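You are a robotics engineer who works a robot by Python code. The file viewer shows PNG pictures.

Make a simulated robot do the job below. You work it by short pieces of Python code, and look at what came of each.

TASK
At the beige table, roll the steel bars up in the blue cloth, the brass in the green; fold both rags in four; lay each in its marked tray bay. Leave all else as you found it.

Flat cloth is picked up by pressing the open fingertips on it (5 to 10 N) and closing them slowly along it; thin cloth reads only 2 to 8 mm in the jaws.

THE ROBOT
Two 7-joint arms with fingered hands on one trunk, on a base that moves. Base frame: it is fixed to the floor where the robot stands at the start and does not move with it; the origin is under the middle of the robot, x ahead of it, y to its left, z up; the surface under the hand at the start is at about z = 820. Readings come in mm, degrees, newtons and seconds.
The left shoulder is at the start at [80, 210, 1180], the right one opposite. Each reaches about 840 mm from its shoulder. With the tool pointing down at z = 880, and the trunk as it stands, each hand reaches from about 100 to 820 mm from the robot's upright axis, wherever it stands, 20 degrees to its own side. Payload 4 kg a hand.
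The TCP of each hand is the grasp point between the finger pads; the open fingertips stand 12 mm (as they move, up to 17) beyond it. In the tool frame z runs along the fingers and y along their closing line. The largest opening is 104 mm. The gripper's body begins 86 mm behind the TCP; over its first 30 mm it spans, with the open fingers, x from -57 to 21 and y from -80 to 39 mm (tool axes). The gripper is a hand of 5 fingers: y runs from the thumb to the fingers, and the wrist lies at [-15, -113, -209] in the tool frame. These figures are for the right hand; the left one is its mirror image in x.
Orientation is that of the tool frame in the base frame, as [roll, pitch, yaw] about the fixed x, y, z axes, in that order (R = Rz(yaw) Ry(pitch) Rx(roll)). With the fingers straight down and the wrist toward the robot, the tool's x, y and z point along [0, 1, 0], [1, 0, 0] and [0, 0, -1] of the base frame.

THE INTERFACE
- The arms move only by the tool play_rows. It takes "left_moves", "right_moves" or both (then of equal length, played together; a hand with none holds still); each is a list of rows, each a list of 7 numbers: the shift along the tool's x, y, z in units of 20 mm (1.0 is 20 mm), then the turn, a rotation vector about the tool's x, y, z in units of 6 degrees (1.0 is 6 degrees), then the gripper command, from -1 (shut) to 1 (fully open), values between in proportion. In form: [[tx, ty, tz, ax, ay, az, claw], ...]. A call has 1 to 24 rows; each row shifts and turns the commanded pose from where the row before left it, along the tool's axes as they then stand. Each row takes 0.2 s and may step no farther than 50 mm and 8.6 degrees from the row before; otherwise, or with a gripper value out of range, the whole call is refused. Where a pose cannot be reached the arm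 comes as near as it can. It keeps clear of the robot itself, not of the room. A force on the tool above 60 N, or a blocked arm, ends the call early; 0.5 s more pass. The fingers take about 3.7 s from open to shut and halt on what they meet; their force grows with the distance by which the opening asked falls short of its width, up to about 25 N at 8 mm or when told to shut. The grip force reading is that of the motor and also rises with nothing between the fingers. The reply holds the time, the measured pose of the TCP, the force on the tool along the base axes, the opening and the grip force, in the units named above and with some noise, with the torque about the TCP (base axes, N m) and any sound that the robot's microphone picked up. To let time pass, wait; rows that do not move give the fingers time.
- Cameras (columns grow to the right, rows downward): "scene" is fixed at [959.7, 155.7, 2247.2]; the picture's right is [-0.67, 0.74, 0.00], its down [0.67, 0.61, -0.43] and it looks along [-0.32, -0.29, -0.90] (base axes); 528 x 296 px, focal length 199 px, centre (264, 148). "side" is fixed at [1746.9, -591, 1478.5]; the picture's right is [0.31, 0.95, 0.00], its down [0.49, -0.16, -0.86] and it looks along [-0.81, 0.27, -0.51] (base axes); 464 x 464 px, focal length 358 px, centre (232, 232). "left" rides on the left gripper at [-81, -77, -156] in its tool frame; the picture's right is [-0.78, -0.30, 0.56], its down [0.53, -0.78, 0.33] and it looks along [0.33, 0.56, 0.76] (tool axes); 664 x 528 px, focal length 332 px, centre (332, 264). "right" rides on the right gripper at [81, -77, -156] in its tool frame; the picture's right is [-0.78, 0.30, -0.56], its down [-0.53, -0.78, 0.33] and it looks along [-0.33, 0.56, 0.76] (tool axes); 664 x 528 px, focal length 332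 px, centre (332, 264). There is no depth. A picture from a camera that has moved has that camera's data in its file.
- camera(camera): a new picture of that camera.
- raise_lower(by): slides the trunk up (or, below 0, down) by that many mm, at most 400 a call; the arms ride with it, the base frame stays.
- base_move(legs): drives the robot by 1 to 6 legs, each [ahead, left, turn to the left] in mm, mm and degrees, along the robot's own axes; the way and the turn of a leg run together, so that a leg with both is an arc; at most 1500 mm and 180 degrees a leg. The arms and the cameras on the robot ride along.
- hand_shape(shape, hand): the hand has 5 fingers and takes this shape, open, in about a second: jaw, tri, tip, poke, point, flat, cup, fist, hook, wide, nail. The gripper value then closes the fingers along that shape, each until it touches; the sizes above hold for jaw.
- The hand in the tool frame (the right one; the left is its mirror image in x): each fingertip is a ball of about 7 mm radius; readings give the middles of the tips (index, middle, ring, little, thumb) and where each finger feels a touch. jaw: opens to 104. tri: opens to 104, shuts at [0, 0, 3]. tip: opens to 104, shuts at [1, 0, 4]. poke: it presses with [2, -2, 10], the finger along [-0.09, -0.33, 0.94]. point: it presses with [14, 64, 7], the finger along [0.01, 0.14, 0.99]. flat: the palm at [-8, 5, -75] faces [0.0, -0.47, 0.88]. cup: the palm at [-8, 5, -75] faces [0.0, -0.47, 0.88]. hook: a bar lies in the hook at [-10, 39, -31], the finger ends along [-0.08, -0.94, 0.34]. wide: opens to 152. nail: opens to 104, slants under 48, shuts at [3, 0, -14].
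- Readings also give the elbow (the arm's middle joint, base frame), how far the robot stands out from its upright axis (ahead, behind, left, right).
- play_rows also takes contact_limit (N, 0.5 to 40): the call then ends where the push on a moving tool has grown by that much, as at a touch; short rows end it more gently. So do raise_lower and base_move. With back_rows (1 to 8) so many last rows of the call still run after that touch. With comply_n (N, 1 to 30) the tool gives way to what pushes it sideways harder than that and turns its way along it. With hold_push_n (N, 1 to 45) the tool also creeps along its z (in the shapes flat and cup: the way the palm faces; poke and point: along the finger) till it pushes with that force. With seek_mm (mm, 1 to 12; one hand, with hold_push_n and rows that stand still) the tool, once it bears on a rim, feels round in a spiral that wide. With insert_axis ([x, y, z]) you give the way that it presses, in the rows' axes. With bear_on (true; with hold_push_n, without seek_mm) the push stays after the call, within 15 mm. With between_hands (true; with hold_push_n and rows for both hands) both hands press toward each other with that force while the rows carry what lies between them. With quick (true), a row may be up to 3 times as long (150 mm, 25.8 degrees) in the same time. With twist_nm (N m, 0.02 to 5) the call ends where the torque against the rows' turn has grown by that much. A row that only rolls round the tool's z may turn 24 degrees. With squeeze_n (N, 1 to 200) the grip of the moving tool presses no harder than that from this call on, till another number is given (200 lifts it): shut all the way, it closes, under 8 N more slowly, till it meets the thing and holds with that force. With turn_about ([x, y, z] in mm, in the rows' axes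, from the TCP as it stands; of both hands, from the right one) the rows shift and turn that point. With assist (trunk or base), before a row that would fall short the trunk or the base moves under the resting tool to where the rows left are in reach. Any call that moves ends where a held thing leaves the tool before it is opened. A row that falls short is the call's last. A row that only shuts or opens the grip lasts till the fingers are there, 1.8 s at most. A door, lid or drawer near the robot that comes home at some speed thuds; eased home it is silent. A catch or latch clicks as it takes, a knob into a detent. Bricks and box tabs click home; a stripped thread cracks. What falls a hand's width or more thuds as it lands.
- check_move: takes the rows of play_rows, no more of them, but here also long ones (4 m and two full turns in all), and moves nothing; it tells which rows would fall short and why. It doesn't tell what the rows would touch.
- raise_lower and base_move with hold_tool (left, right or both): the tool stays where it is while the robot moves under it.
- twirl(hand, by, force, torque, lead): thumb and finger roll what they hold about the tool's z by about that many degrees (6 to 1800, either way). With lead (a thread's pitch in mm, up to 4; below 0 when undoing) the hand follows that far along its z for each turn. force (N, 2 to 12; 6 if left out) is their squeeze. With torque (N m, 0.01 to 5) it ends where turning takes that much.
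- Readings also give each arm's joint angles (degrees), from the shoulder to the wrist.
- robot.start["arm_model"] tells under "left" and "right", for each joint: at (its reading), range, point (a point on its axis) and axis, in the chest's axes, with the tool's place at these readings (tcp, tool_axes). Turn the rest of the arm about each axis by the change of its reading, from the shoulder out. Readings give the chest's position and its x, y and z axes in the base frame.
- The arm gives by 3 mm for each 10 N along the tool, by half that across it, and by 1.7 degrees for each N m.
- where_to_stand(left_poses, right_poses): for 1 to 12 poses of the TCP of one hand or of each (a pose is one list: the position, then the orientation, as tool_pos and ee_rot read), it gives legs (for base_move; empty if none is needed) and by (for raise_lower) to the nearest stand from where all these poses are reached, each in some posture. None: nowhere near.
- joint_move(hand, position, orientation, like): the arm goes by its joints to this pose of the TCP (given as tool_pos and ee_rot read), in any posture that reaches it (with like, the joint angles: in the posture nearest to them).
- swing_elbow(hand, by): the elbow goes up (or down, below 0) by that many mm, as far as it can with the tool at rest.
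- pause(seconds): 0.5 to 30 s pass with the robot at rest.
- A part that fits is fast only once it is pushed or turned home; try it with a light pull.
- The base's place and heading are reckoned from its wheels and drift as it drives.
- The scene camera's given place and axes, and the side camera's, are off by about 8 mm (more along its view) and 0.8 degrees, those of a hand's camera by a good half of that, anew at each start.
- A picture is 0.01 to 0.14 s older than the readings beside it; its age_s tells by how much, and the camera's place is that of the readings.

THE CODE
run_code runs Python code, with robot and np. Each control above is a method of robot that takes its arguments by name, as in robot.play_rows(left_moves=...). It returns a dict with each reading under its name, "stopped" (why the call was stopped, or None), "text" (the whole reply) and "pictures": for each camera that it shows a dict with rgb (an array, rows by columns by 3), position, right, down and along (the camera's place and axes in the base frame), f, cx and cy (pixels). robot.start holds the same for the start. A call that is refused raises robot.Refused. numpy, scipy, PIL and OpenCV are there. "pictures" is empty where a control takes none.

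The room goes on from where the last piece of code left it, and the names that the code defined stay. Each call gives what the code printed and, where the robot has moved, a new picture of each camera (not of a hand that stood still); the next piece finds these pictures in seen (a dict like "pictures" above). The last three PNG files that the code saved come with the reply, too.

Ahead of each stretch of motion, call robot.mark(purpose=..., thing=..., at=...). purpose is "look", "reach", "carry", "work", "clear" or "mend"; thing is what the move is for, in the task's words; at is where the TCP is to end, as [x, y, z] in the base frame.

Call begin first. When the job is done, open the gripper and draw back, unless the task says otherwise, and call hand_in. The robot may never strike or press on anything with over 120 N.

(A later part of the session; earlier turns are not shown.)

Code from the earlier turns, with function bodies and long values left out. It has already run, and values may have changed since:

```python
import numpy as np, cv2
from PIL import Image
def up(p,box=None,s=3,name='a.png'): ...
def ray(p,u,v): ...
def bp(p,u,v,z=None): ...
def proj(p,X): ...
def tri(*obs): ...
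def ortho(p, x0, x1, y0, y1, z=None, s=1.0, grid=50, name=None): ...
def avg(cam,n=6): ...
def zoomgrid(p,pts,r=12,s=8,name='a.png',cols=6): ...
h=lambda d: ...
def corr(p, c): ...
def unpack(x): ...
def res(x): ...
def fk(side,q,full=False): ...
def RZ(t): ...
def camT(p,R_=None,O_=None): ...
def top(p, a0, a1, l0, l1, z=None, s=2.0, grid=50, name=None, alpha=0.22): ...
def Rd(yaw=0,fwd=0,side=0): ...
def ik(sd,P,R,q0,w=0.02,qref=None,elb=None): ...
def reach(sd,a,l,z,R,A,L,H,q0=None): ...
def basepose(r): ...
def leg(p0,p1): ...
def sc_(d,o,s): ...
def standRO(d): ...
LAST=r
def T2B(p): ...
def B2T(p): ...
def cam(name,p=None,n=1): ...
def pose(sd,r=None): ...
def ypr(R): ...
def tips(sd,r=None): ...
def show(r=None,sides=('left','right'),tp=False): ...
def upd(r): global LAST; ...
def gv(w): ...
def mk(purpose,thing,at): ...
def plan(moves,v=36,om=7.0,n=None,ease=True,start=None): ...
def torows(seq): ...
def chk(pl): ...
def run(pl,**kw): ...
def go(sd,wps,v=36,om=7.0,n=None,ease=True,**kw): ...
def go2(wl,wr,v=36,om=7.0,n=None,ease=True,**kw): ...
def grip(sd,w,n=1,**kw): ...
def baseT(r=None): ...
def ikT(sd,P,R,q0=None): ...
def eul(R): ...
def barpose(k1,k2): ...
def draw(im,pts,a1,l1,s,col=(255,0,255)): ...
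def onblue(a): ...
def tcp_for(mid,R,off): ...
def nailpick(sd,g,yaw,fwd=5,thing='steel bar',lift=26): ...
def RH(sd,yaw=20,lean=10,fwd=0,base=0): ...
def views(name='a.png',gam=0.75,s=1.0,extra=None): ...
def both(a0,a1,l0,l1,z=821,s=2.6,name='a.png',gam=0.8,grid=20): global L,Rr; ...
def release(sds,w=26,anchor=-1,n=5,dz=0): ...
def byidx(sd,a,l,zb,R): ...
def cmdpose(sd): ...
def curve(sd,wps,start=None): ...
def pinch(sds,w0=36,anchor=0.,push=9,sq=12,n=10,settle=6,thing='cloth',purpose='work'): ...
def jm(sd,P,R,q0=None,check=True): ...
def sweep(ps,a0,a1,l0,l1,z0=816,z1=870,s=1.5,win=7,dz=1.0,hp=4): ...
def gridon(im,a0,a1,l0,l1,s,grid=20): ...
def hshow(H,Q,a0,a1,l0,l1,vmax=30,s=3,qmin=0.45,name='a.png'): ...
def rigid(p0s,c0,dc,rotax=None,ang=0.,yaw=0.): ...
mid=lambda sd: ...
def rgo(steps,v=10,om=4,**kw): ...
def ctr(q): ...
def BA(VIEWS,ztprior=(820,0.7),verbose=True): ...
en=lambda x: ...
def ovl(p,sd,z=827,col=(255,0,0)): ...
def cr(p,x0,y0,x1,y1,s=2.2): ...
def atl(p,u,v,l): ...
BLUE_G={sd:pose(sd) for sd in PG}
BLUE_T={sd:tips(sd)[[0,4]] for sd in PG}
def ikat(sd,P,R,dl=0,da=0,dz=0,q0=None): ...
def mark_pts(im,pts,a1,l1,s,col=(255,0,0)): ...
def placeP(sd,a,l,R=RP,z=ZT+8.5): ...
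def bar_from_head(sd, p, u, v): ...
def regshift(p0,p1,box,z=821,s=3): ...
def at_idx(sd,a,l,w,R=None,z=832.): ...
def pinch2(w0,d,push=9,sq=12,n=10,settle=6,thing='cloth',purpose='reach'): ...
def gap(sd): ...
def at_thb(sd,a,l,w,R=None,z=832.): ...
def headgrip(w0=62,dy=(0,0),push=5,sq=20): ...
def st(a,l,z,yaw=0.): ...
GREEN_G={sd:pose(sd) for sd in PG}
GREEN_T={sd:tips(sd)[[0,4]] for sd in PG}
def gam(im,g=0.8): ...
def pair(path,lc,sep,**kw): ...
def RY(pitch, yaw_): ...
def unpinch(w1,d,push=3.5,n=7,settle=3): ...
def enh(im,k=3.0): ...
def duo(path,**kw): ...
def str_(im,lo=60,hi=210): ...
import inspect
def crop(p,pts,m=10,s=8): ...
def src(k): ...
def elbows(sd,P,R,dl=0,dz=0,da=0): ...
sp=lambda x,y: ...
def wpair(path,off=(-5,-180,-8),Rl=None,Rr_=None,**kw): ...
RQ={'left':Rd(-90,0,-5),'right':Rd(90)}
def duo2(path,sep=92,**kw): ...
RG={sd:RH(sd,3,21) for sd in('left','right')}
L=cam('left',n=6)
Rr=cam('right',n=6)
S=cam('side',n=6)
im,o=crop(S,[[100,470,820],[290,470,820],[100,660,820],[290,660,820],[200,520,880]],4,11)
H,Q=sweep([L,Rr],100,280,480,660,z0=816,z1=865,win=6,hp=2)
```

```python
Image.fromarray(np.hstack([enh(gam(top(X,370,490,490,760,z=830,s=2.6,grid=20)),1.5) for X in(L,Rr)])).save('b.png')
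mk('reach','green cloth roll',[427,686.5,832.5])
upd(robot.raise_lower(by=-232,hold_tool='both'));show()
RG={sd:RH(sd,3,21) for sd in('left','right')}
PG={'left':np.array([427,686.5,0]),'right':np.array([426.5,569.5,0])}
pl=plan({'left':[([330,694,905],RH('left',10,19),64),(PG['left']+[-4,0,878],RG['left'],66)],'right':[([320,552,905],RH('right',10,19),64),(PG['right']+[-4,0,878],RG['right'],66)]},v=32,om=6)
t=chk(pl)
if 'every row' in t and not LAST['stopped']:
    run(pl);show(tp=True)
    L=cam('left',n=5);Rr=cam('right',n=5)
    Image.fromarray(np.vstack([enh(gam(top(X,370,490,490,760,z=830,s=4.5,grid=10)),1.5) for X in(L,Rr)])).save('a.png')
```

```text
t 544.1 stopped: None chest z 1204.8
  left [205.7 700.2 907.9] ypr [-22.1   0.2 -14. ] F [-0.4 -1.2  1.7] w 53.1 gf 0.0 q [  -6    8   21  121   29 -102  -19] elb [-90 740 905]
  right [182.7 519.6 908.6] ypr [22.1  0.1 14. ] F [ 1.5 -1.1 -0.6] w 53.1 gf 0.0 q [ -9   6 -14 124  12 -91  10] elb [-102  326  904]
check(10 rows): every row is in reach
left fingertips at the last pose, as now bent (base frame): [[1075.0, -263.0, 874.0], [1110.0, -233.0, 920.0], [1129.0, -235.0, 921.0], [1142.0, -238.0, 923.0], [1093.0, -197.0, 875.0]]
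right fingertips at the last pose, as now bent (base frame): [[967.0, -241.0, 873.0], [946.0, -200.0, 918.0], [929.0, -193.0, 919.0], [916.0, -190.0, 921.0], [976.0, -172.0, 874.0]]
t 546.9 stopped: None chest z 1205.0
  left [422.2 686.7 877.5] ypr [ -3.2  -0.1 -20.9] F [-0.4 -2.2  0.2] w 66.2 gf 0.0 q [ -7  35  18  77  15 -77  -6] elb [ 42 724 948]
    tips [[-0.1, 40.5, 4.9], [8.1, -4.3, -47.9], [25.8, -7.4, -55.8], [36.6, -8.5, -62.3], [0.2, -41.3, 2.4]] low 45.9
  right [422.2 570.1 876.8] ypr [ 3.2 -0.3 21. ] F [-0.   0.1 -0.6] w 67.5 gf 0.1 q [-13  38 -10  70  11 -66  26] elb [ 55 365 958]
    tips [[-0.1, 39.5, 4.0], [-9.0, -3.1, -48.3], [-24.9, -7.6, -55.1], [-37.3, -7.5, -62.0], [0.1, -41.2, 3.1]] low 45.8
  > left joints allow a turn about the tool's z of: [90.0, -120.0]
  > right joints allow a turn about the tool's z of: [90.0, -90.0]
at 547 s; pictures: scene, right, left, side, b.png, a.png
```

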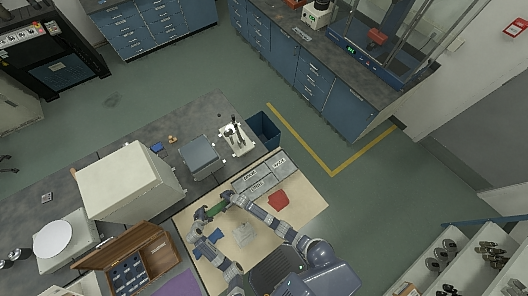

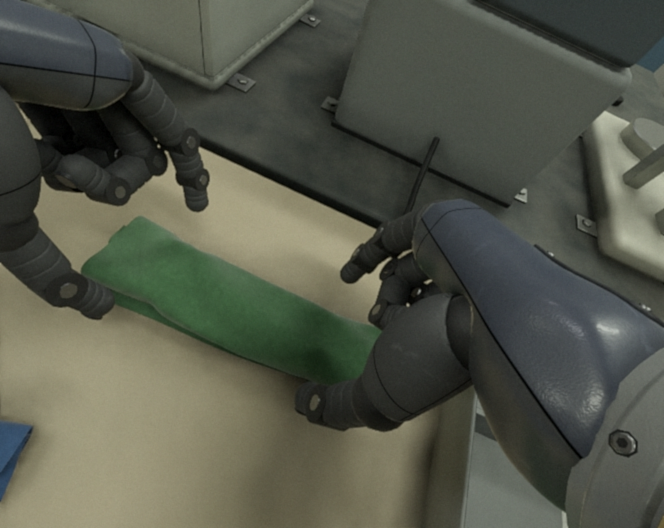

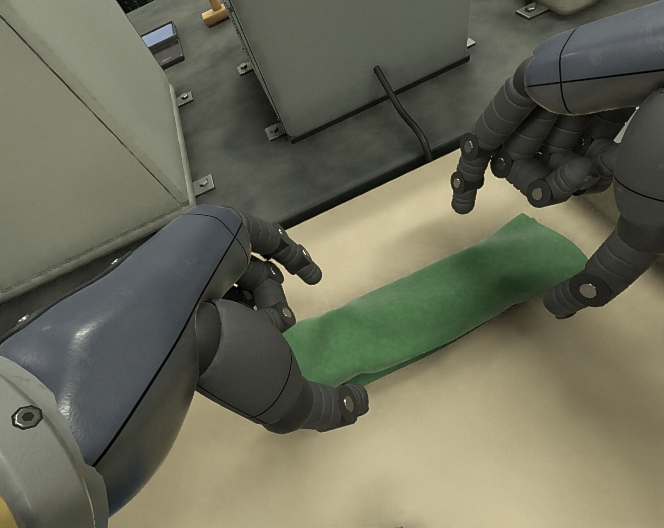

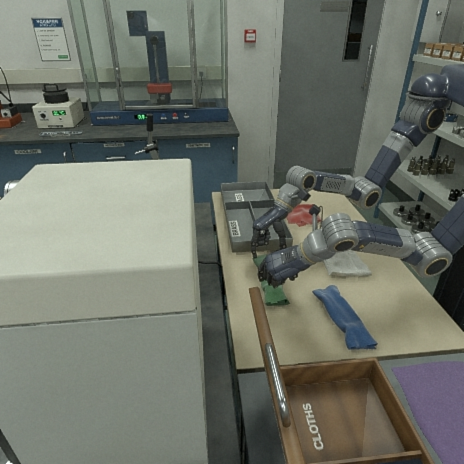

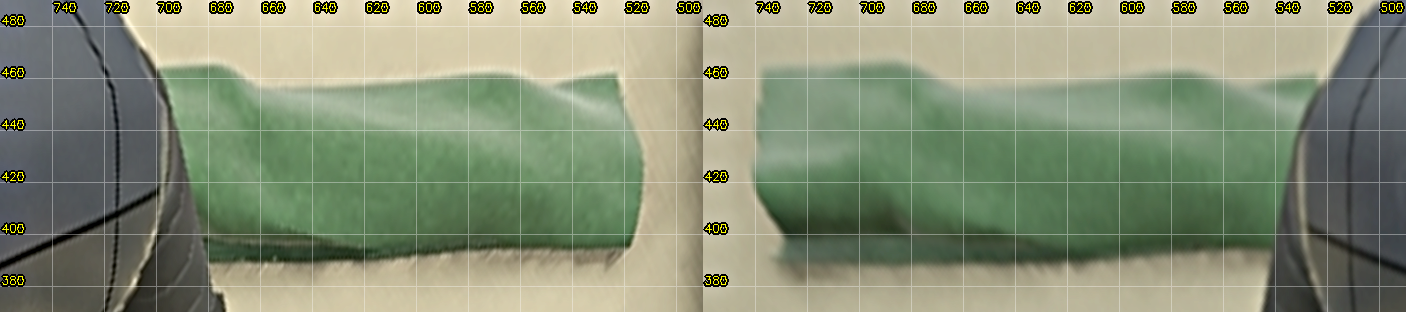

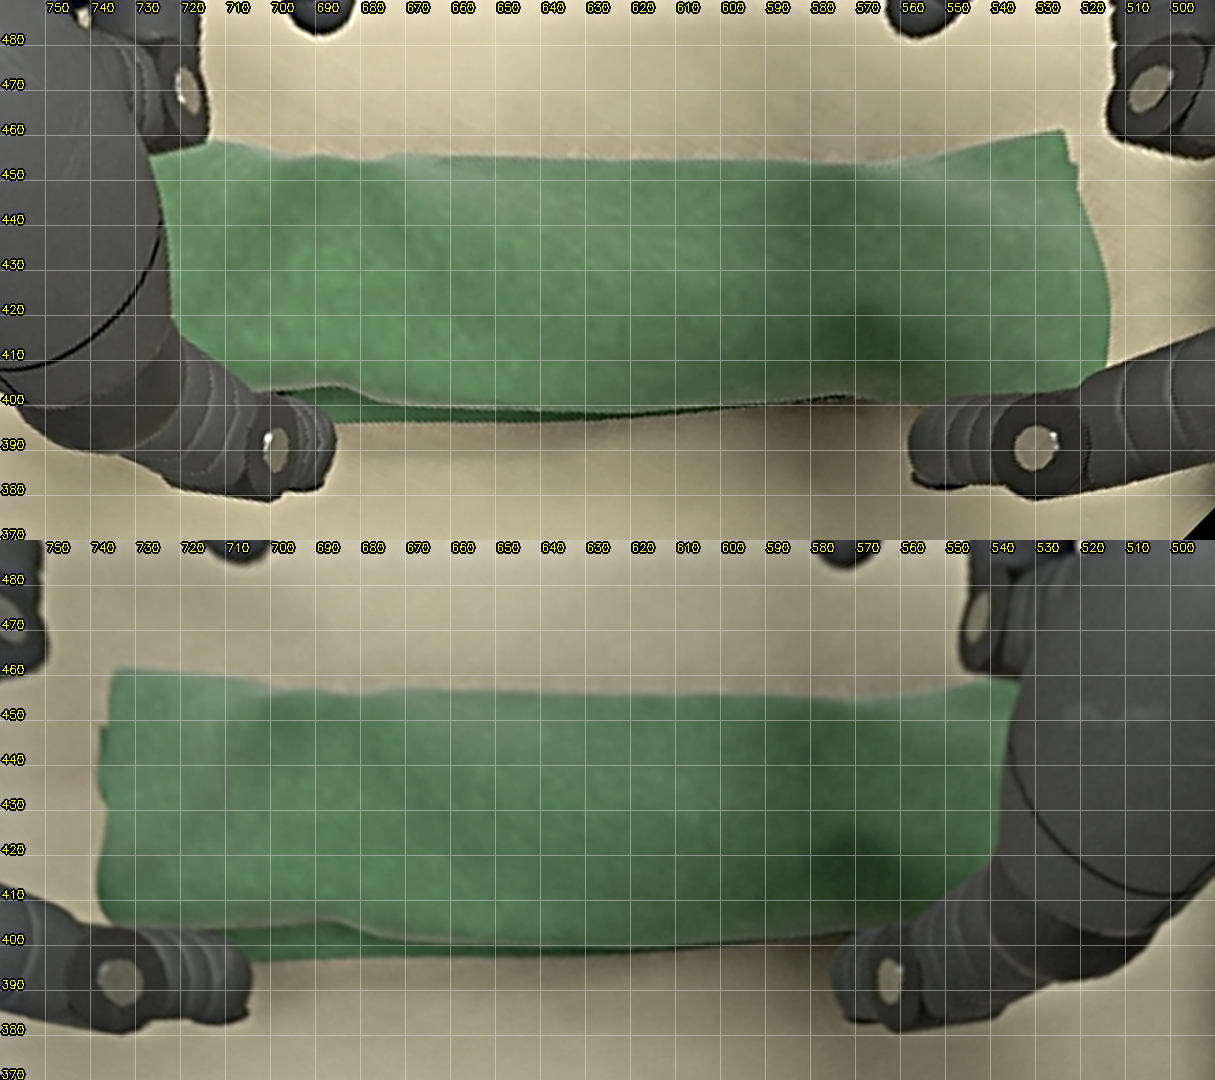

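```python
PG={'left':np.array([429,686.8,0]),'right':np.array([428.3,569.7,0])}
go2([(PG['left']+[0,0,850],RG['left'],64),(PG['left']+[0,0,832.5],RG['left'],64)],[(PG['right']+[0,0,850],RG['right'],64),(PG['right']+[0,0,832.5],RG['right'],64)],v=12)
show(tp=True)
if not LAST['stopped']: headgrip(64,(0,0))
both(370,490,490,760,z=828,s=2.6)
G0={sd:(pose(sd)[0],RG[sd]) for sd in PG};c0=(G0['left'][0]+G0['right'][0])/2;print(c0)
```

```text
t 548.5 stopped: None chest z 1205.0
  left [429.1 686.9 833.1] ypr [ -3.2  -0.1 -20.9] F [ 0.  -0.6  1.6] w 64.6 gf 0.1 q [ -7  33  18  70  16 -69  -9] elb [ 34 725 944]
    tips [[0.5, 38.7, 4.2], [8.1, -4.3, -47.9], [25.8, -7.4, -55.8], [36.6, -8.5, -62.3], [0.4, -39.9, 1.9]] low 1.9
  right [428.8 568.6 832.5] ypr [ 2.8 -0.  21. ] F [ 0.1  1.9 -0.6] w 66.6 gf 0.0 q [-13  36 -10  64  11 -58  25] elb [ 46 364 952]
    tips [[-0.1, 39.1, 3.9], [-9.0, -3.1, -48.3], [-24.9, -7.6, -55.1], [-37.3, -7.5, -62.0], [0.8, -38.6, 3.7]] low 1.8
  > left joints allow a turn about the tool's z of: [80.0, -110.0]
  > right joints allow a turn about the tool's z of: [80.0, -80.0]
t 552.0 stopped: None chest z 1205.0
  left [428.9 686.1 832.1] ypr [ -2.7  -0.  -21.2] F [-1.7 -2.5  6.8] w 36.8 gf 19.8 q [ -7  33  18  70  16 -69  -8] elb [ 34 725 944]
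    tips [[-0.8, 24.5, 3.7], [7.6, -3.7, -58.4], [24.0, -5.3, -65.3], [36.1, -7.2, -69.5], [-1.9, -28.0, 3.0]] low 1.9
  right [428.4 571.1 832.2] ypr [ 2.9  0.1 21.2] F [1.4 1.6 6. ] w 35.8 gf 20.0 q [-13  37 -10  63  11 -58  25] elb [ 47 364 953]
    tips [[-0.5, 24.7, 4.3], [-9.0, -1.9, -59.1], [-25.0, -6.2, -65.4], [-37.2, -5.5, -69.3], [1.2, -27.7, 3.2]] low 1.1
  > left_mean force: [-1.52, 0.41, 5.2]
  > left_touch: [-, -, -, -, [3.4, -29.7, 9.5]]
  > right_mean force: [1.0, -0.42, 5.56]
  > right_touch: [[-4.9, 23.9, 8.9], -, -, -, [-5.0, -27.8, 10.0]]
  > left joints allow a turn about the tool's z of: [80.0, -110.0]
  > right joints allow a turn about the tool's z of: [80.0, -80.0]
left [[453.3 682.9 828.9]
 [400.8 684.6 830. ]] 52.5
right [[453.  573.4 828.1]
 [400.6 572.  829.6]] 52.4
[428.62939055 628.62510072 832.15      ]
at 552 s; pictures: scene, right, left, side, a.png
```

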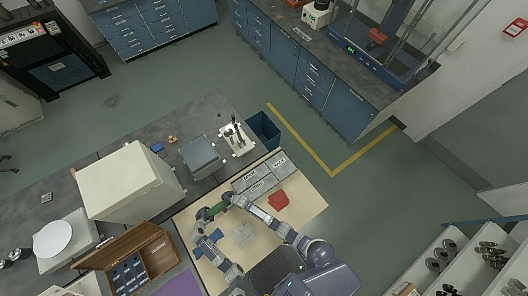

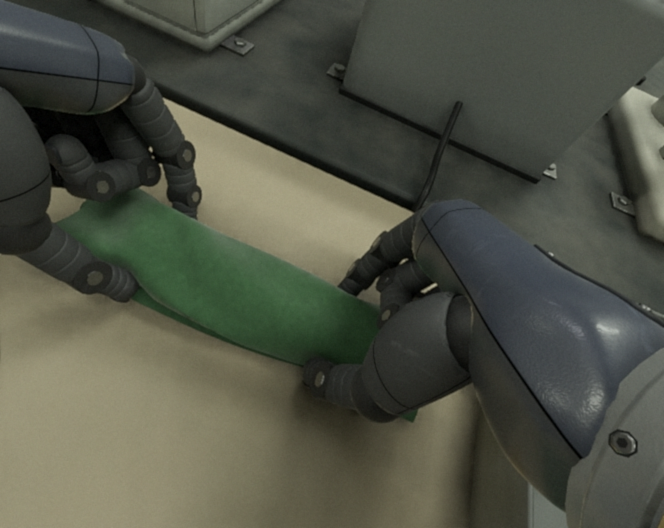

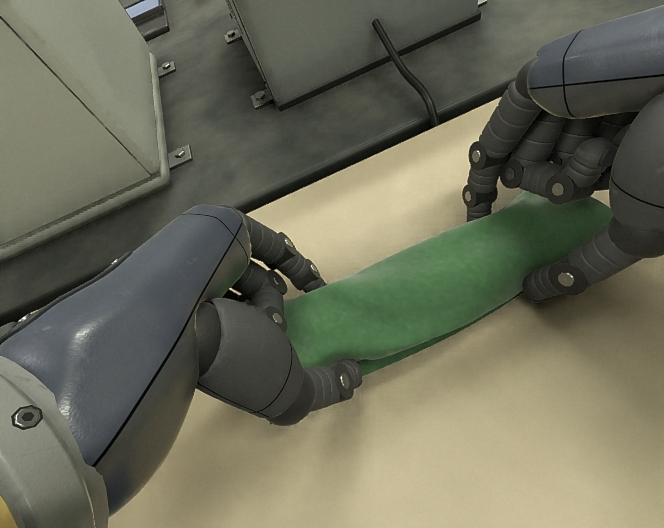

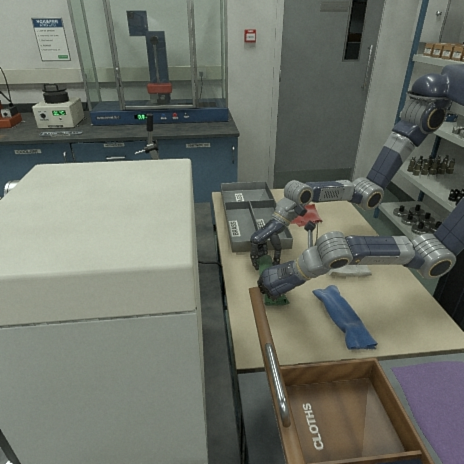

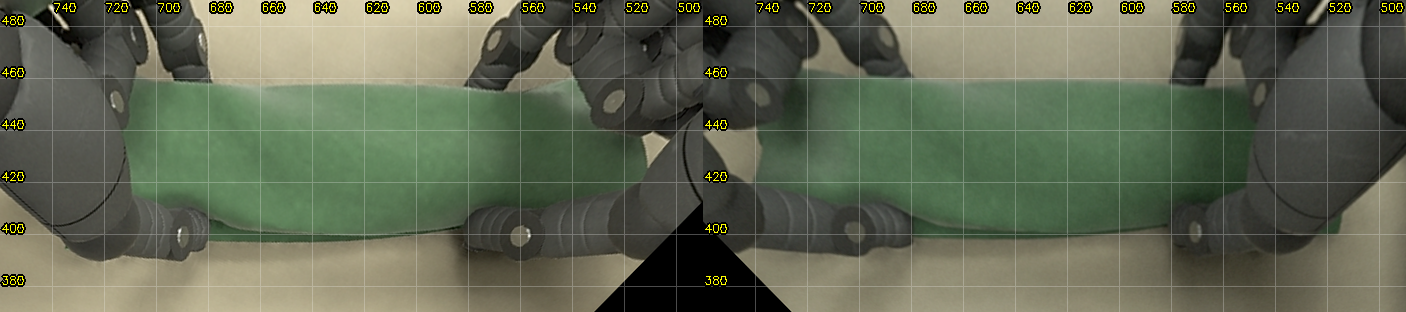

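```python
def rplan(steps,v=10,om=4):
    W=[rigid(G0,c0,*s) for s in steps]
    return plan({'left':[w['left'] for w in W],'right':[w['right'] for w in W]},v=v,om=om)
t=chk(rplan([st(428,628,30),st(416,575,104),st(408,326,90),st(410,326,50),st(453,326,43),st(471,326,8)],v=40))
if 'every row' in t:
    mk('carry','green cloth roll',[471,384,843])
    rgo([st(428.5,628,14),st(427,624,50),st(423,608,88),st(417,572,105)],v=13);print(gap('left'),gap('right'),LAST['stopped'])
    if min(gap('left'),gap('right'))>45:
        rgo([st(412,470,106),st(408,365,102),st(408,326,84)],v=18)
    show(tp=True);print(gap('left'),gap('right'))
    L=cam('left',n=4);Rr=cam('right',n=4);S=cam('side',n=4)
    Image.fromarray(np.vstack([enh(gam(top(X,310,540,160,490,z=860,s=3,grid=10)),1.5) for X in(L,Rr)])).save('a.png')
    im,o=crop(S,[[300,200,820],[540,200,820],[300,500,820],[540,500,820],[400,326,980]],4,10);Image.fromarray(im).save('c.png')
```

```text
check(14 rows): every row is in reach
left fingertips at the last pose, as now bent (base frame): [[769.0, -238.0, 835.0], [806.0, -219.0, 891.0], [824.0, -222.0, 890.0], [837.0, -224.0, 891.0], [782.0, -187.0, 836.0]]
right fingertips at the last pose, as now bent (base frame): [[662.0, -216.0, 836.0], [638.0, -184.0, 893.0], [620.0, -179.0, 892.0], [608.0, -176.0, 893.0], [672.0, -164.0, 838.0]]
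51.8 52.4 None
t 558.5 stopped: None chest z 1205.0
  left [408.3 381.8 915.9] ypr [ -3.4  -0.  -20.8] F [ 1.  -3.1  0.6] w 33.0 gf 20.0 q [-36  49   4  60  -6 -67  36] elb [ 59 624 993]
    tips [[1.7, 25.1, 4.1], [7.9, -3.1, -58.6], [25.1, -3.9, -65.1], [36.5, -6.1, -69.4], [-1.1, -27.3, 2.9]] low 84.5
  right [408.6 267.4 917.4] ypr [ 3.4 -0.3 20.9] F [-0.1  3.7 -2.3] w 33.6 gf 19.9 q [ 19  40   3  76  29 -87 -12] elb [ 56 274 962]
    tips [[-1.3, 26.4, 4.0], [-9.0, -1.9, -59.1], [-24.8, -3.7, -65.6], [-37.2, -5.5, -69.3], [0.4, -26.0, 3.5]] low 86.1
  > left_touch: [-, -, -, -, [-0.9, -20.5, 3.0]]
  > right_touch: [-, -, -, -, [1.0, -18.9, 2.7]]
  > left joints allow a turn about the tool's z of: [90.0, -60.0]
  > right joints allow a turn about the tool's z of: [130.0, -80.0]
52.5 52.4
at 559 s; pictures: scene, right, left, side, a.png, c.png
```

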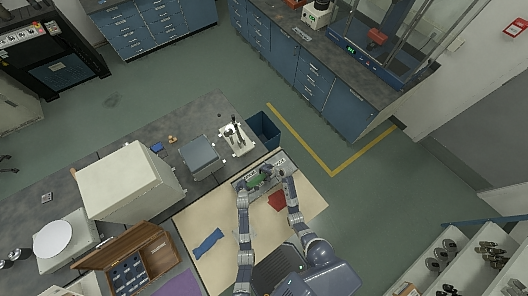

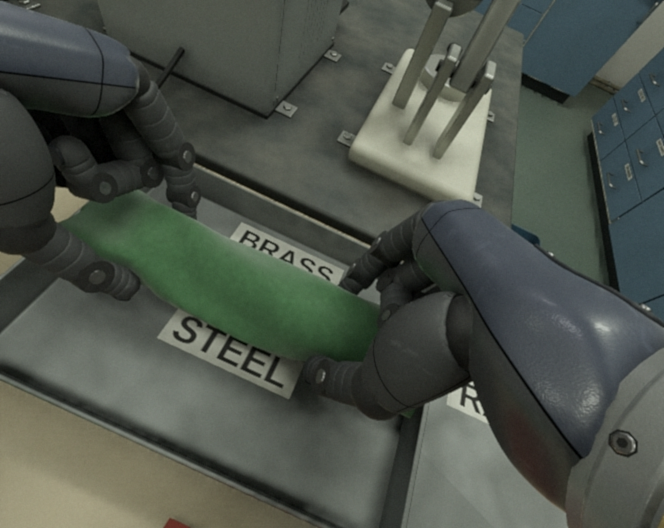

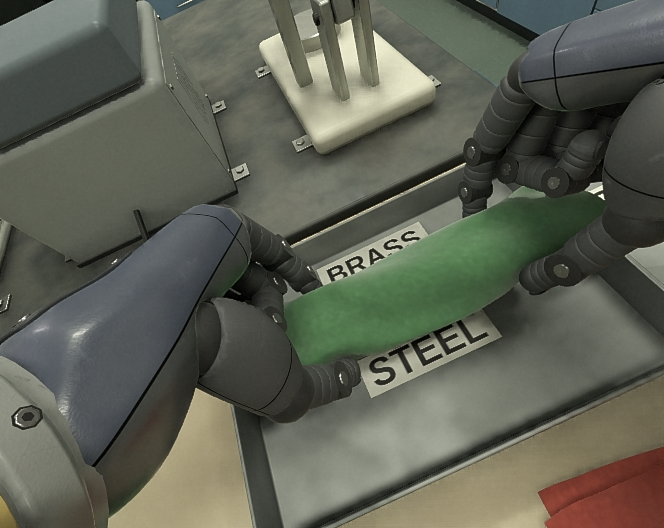

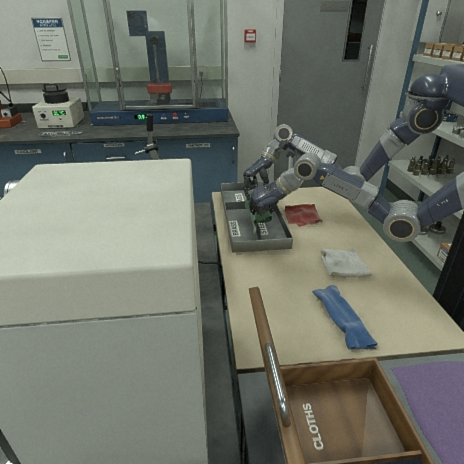

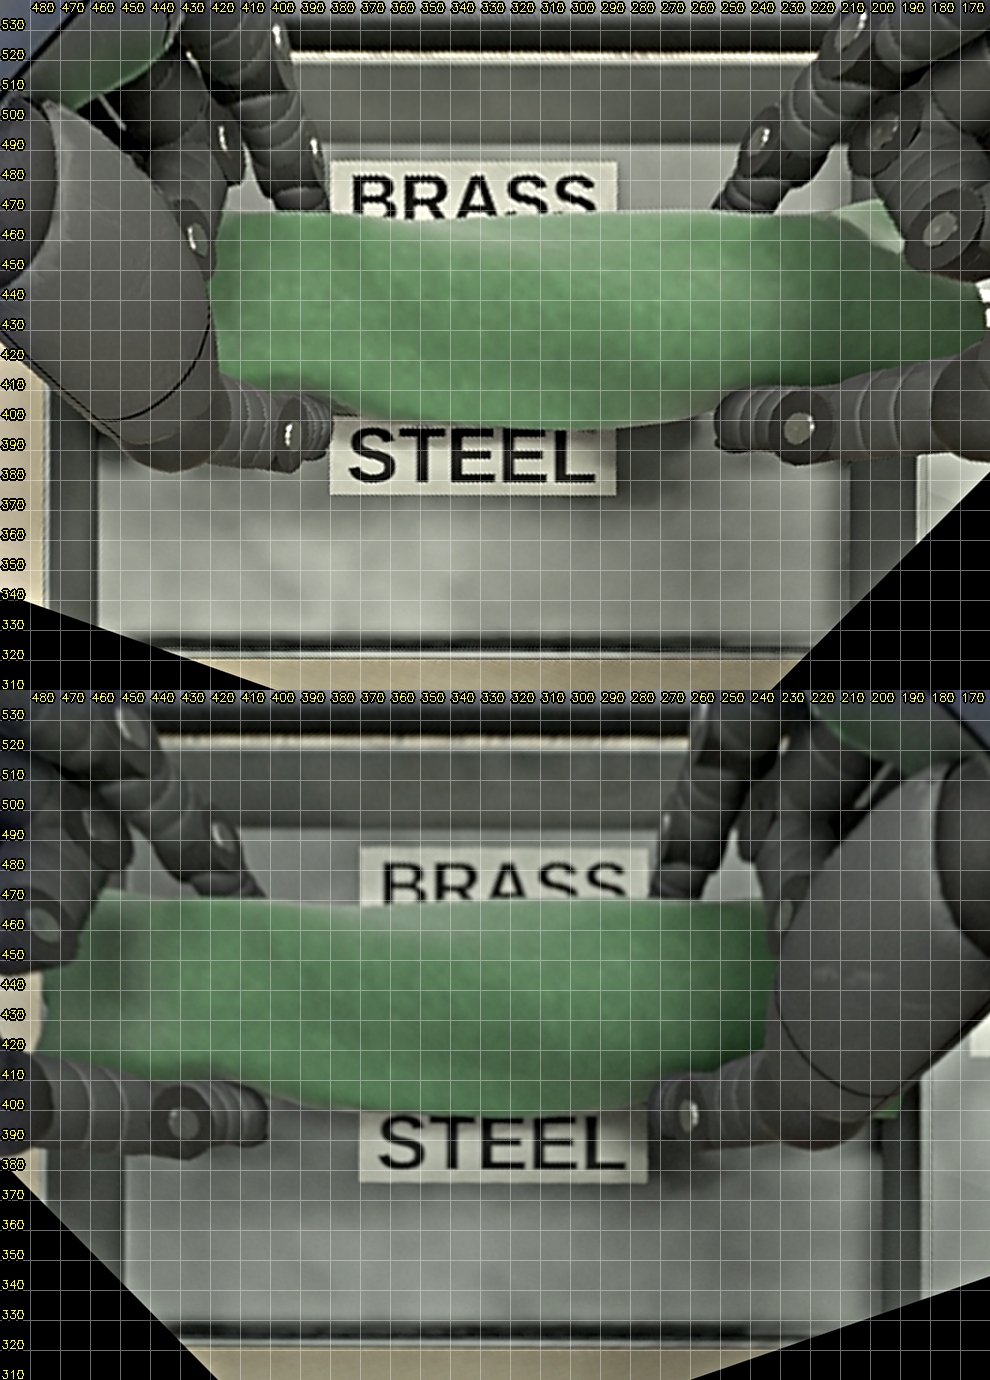

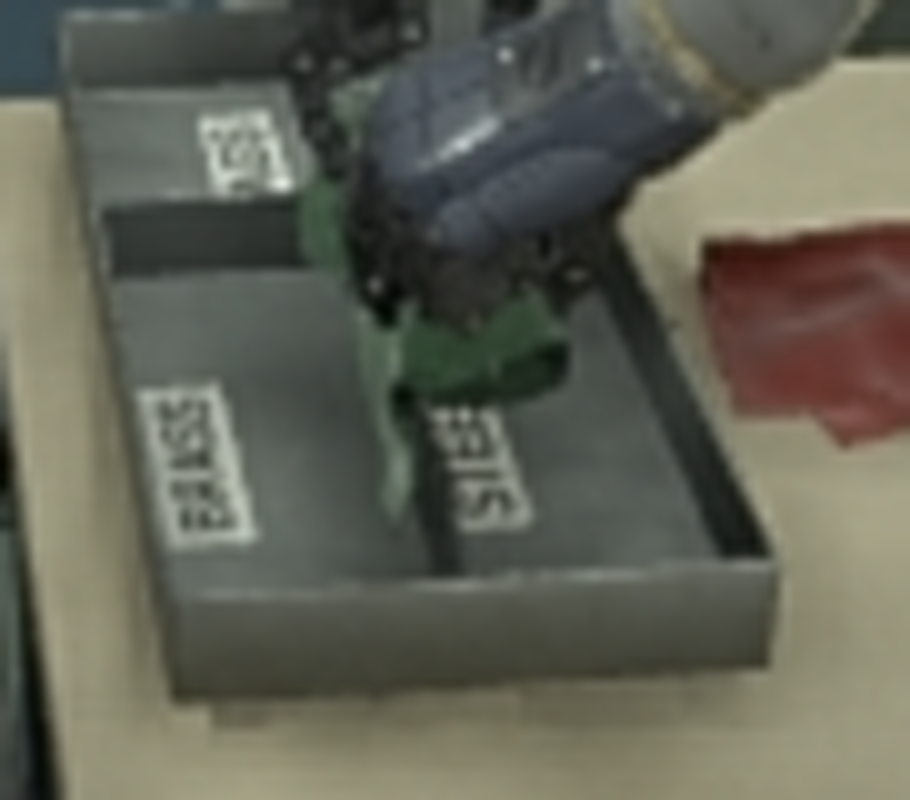

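```python
print(o)
print('tail tip',atl(S,o[0]+39.7,o[1]+52.2,434).round(1))
def tool_pt(camp,sd,u,v,x):
    p,R=pose(sd);o_,d=ray(camp,u,v);ot=R.T@(o_-p);dt=R.T@d;t=(x-ot[0])/dt[0];return ot+t*dt
Image.fromarray(gam(cv2.resize(L['rgb'][60:310,440:664],None,fx=5,fy=5,interpolation=cv2.INTER_CUBIC),0.6)).save('a.png')
# picture of the right hand rectified onto its own finger plane
def plane_view(camp,sd,x,y0=-75,y1=75,z0=-85,z1=20,s=7):
    p,R=pose(sd);ys=np.arange(y0,y1,1/s);zs=np.arange(z0,z1,1/s);Y,Z=np.meshgrid(ys,zs)
    P=p+np.stack([np.full_like(Y,x),Y,Z],-1)@R.T;uv=proj(camp,P).astype(np.float32)
    im=gam(cv2.remap(np.ascontiguousarray(camp['rgb']),uv[...,0]-0.5,uv[...,1]-0.5,cv2.INTER_CUBIC).clip(0,255).astype(np.uint8),0.6).copy()
    for y in range(y0+5,y1,10):
        c=int((y-y0)*s);cv2.line(im,(c,0),(c,im.shape[0]),(255,255,0),1);cv2.putText(im,str(y),(c+1,12),cv2.FONT_HERSHEY_SIMPLEX,0.4,(255,0,0),1)
    for z in range(z0+5,z1,10):
        r=int((z-z0)*s);cv2.line(im,(0,r),(im.shape[1],r),(255,255,0),1);cv2.putText(im,str(z),(1,r-2),cv2.FONT_HERSHEY_SIMPLEX,0.4,(255,0,0),1)
    return im
Image.fromarray(np.vstack([plane_view(L,'right',0),plane_view(Rr,'left',0)])).save('b.png')
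```

```text
(np.int64(215), np.int64(182))
tail tip [441.7 434.  860.4]
at 559 s; pictures: a.png, b.png
```

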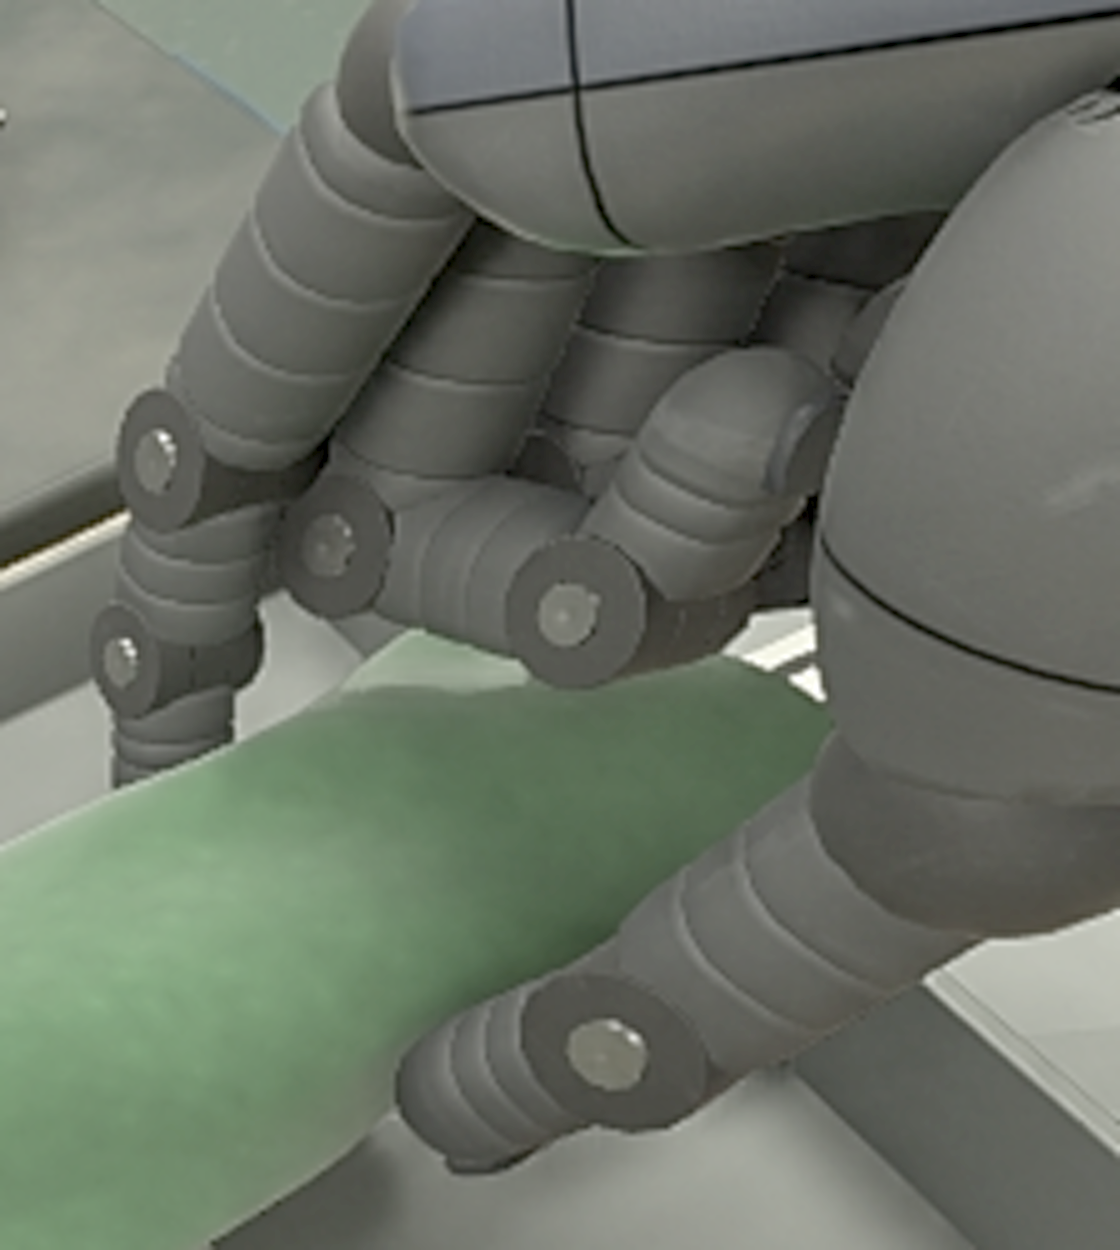

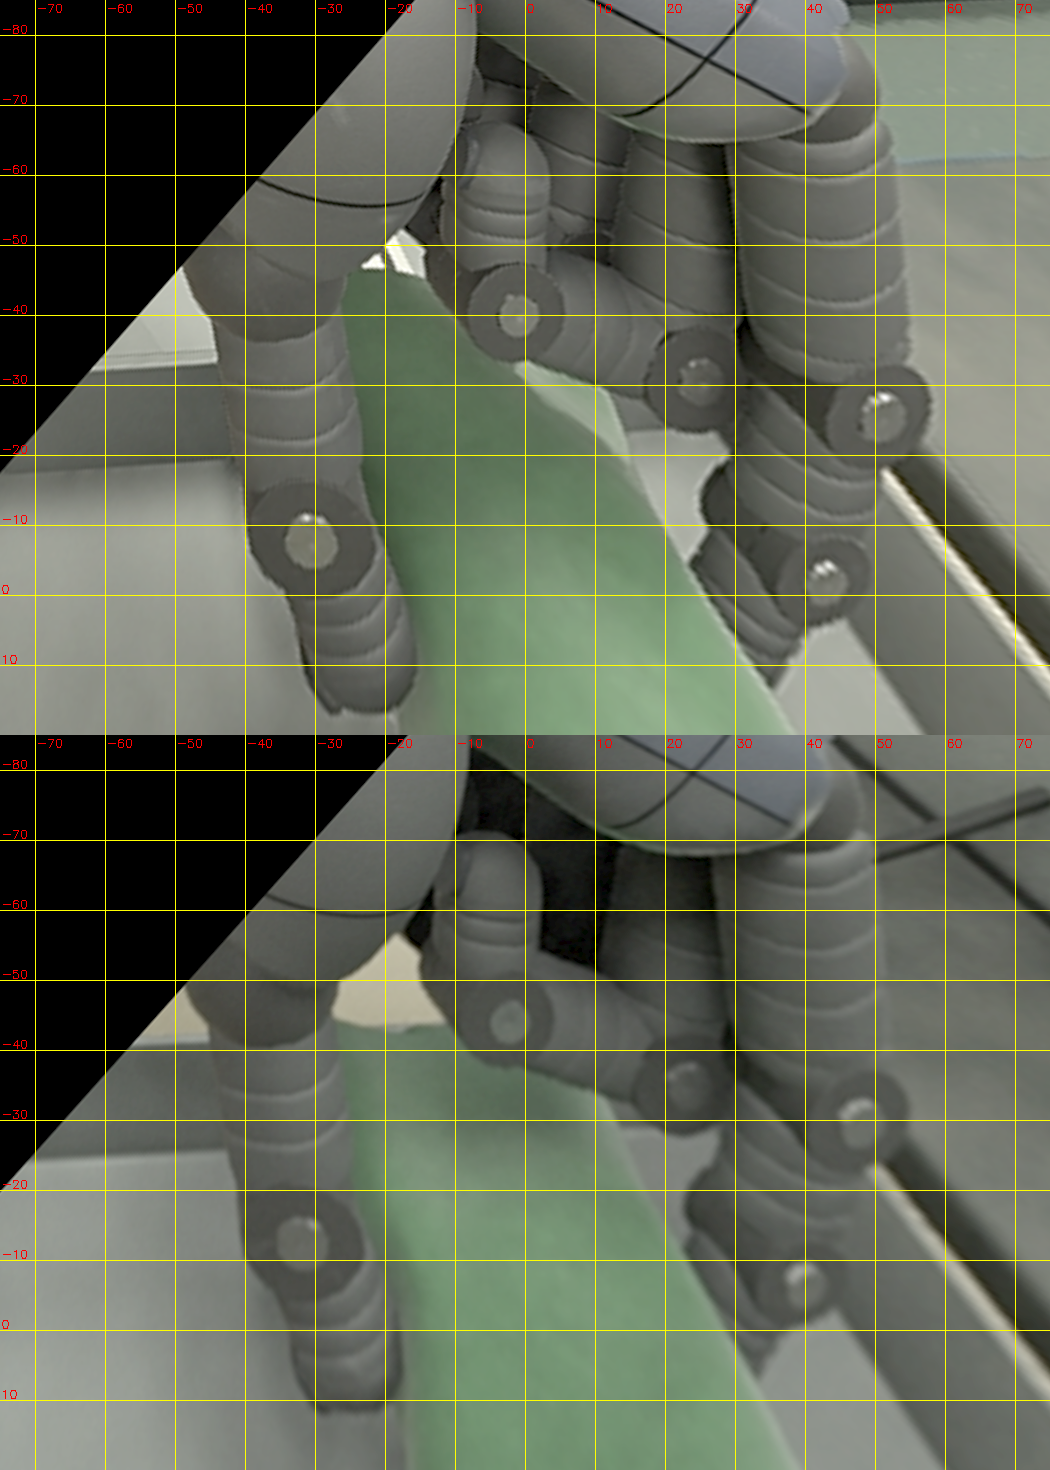

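```python
mk('carry','green cloth roll',[468.5,386,840])
rgo([st(411,328,60),st(416,329,47),st(436,329,44),st(459,329,43)],v=11);show(tp=True);print(gap('left'),gap('right'))
for sd in PG: print(sd,tips(sd)[[0,4]].round(1))
L=cam('left',n=4);Rr=cam('right',n=4);S=cam('side',n=4)
Image.fromarray(np.vstack([enh(gam(top(X,385,540,160,490,z=860,s=3.6,grid=10)),1.5) for X in(L,Rr)])).save('a.png')
im,o=crop(S,[[300,200,820],[540,200,820],[300,500,820],[540,500,820],[400,326,980]],4,10);Image.fromarray(im).save('c.png')
```

```text
t 560.9 stopped: None chest z 1204.9
  left [459.5 386.4 874.5] ypr [ -2.7   0.4 -21.2] F [-1.5 -4.7 -0.4] w 33.0 gf 20.0 q [-32  55   5  41  -5 -53  33] elb [  85  624 1016]
    tips [[1.7, 25.1, 4.1], [7.9, -3.1, -58.6], [25.1, -3.9, -65.1], [36.5, -6.1, -69.4], [-1.1, -27.3, 2.9]] low 43.2
  right [459.3 271.2 875.2] ypr [ 2.9 -0.  20.7] F [ 1.8  4.9 -2.6] w 33.6 gf 19.8 q [ 17  45   3  59  28 -75 -16] elb [ 76 274 977]
    tips [[-1.3, 26.4, 4.0], [-9.0, -1.9, -59.1], [-24.8, -3.7, -65.6], [-37.2, -5.5, -69.3], [0.4, -26.0, 3.5]] low 44.0
  > left_touch: [-, -, -, -, [-0.5, -20.1, 2.8]]
  > right_touch: [-, -, -, -, [1.5, -18.8, 2.6]]
  > left joints allow a turn about the tool's z of: [60.0, -40.0]
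  > right joints allow a turn about the tool's z of: [110.0, -50.0]
52.5 52.4
left [[484.6 385.3 870.2]
 [432.1 385.7 872. ]]
right [[485.6 272.7 871. ]
 [433.2 271.4 872.1]]
at 561 s; pictures: scene, right, left, side, a.png, c.png
```

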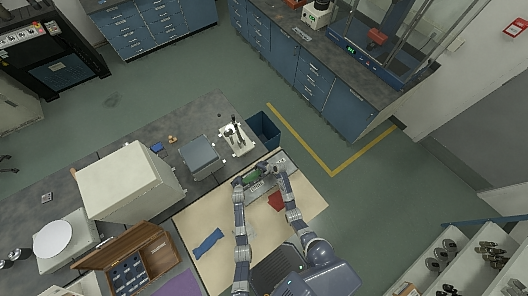

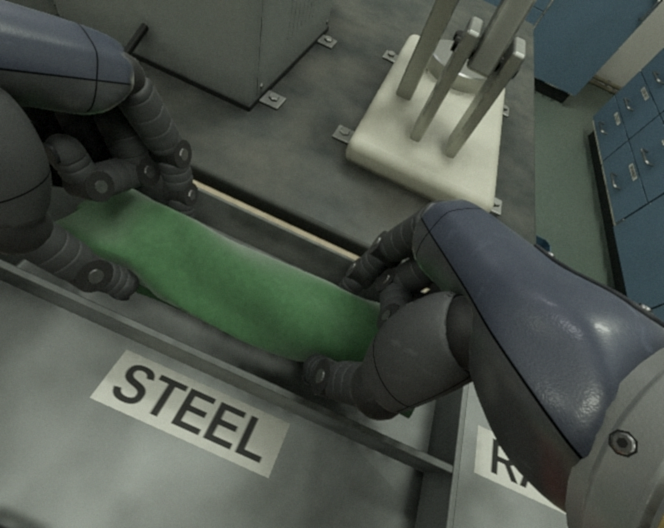

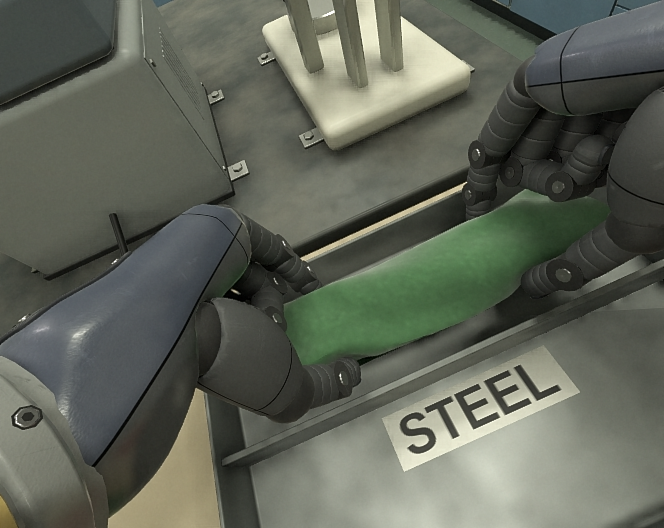

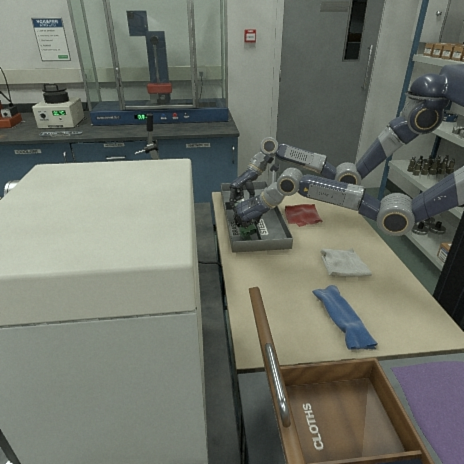

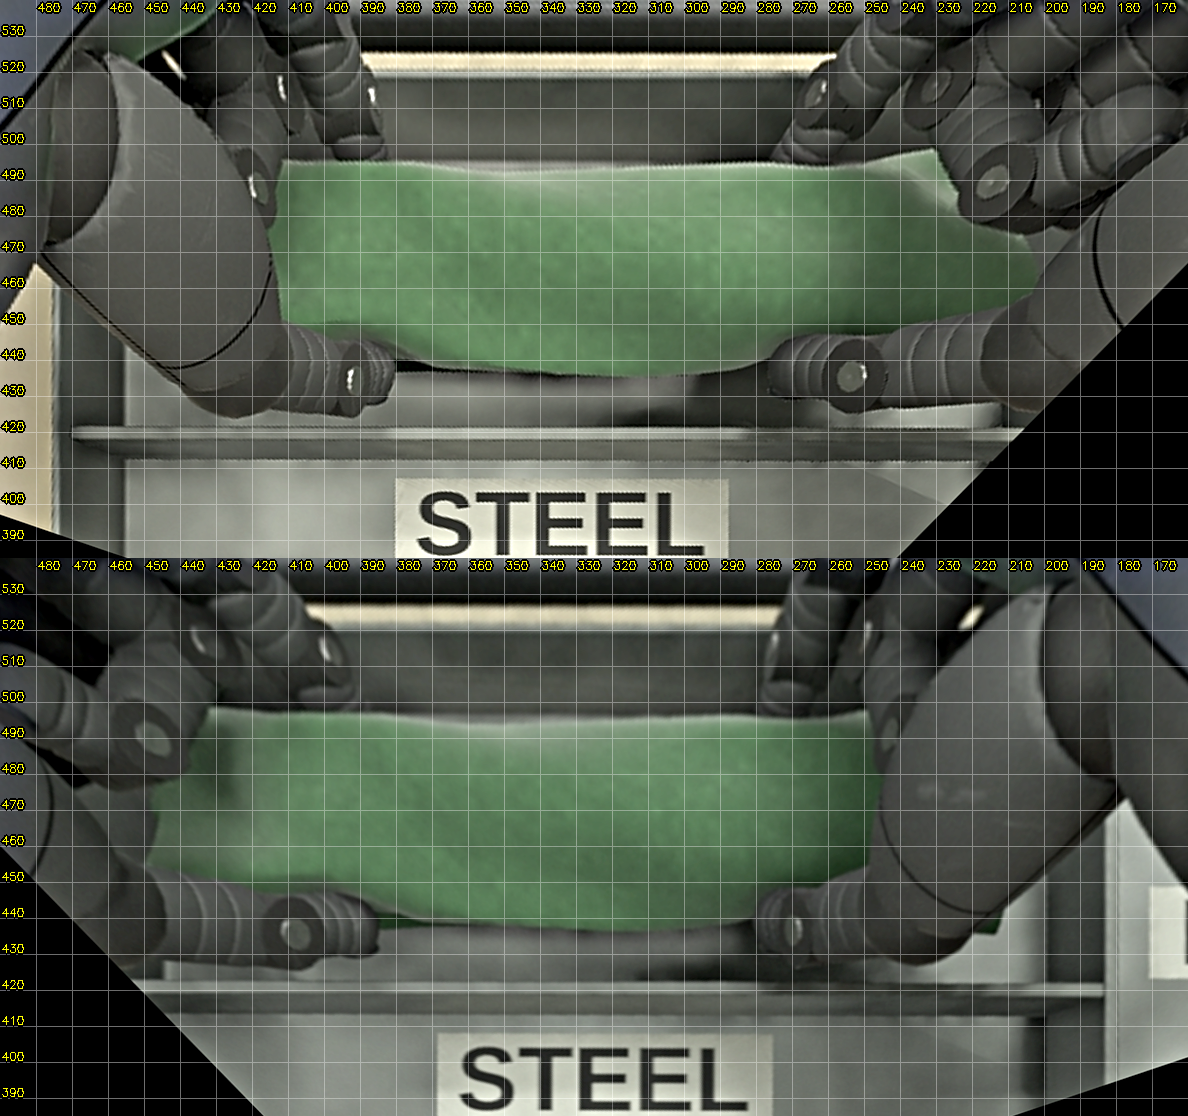

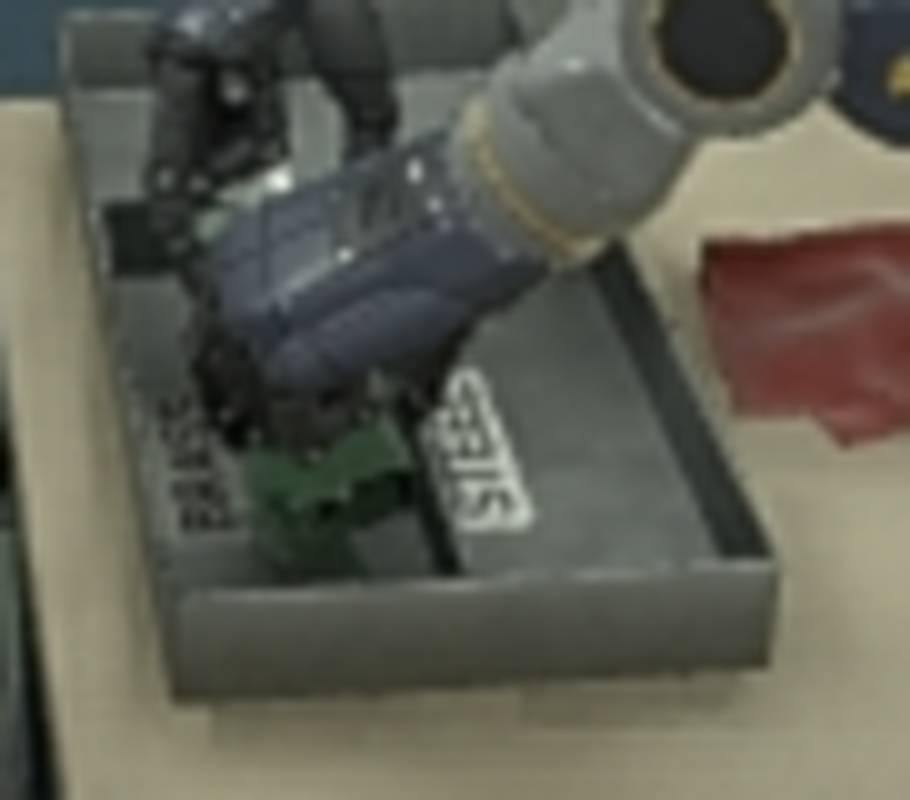

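```python
rgo([st(464,329,31),st(467.3,329,18),st(467.5,329,6)],v=6,contact_limit=8);show(tp=True);print(gap('left'),gap('right'))
for sd in PG: print(sd,tips(sd)[[0,4]].round(1))
L=cam('left',n=3);Rr=cam('right',n=3)
Image.fromarray(np.vstack([enh(gam(top(X,385,540,160,490,z=860,s=3.6,grid=10),0.65),1.5) for X in(L,Rr)])).save('a.png')
```

```text
t 563.1 stopped: None chest z 1205.0
  left [467.6 386.4 839.4] ypr [ -2.8   0.1 -21.1] F [ 0.5 -4.5  0.5] w 33.0 gf 20.0 q [-31  56   5  32  -4 -46  33] elb [  90  624 1021]
    tips [[1.7, 25.1, 4.1], [7.9, -3.1, -58.6], [25.1, -3.9, -65.1], [36.5, -6.1, -69.4], [-1.1, -27.3, 2.9]] low 8.0
  right [467.  271.1 838.4] ypr [ 3.   0.2 21.3] F [ 1.2  4.3 -0.1] w 33.6 gf 19.8 q [ 16  44   4  52  30 -68 -20] elb [ 75 276 976]
    tips [[-1.3, 26.4, 4.0], [-9.0, -1.9, -59.1], [-24.8, -3.7, -65.6], [-37.2, -5.5, -69.3], [0.4, -26.0, 3.5]] low 7.3
  > left_touch: [-, -, -, -, [-1.1, -19.6, 2.5]]
  > right_touch: [-, -, -, -, [0.9, -19.3, 3.4]]
  > left joints allow a turn about the tool's z of: [50.0, -30.0]
  > right joints allow a turn about the tool's z of: [100.0, -40.0]
52.5 52.4
left [[492.7 385.3 835. ]
 [440.3 385.7 837. ]]
right [[493.3 272.7 834.3]
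 [440.9 271.4 835.2]]
at 563 s; pictures: scene, right, left, side, a.png
```

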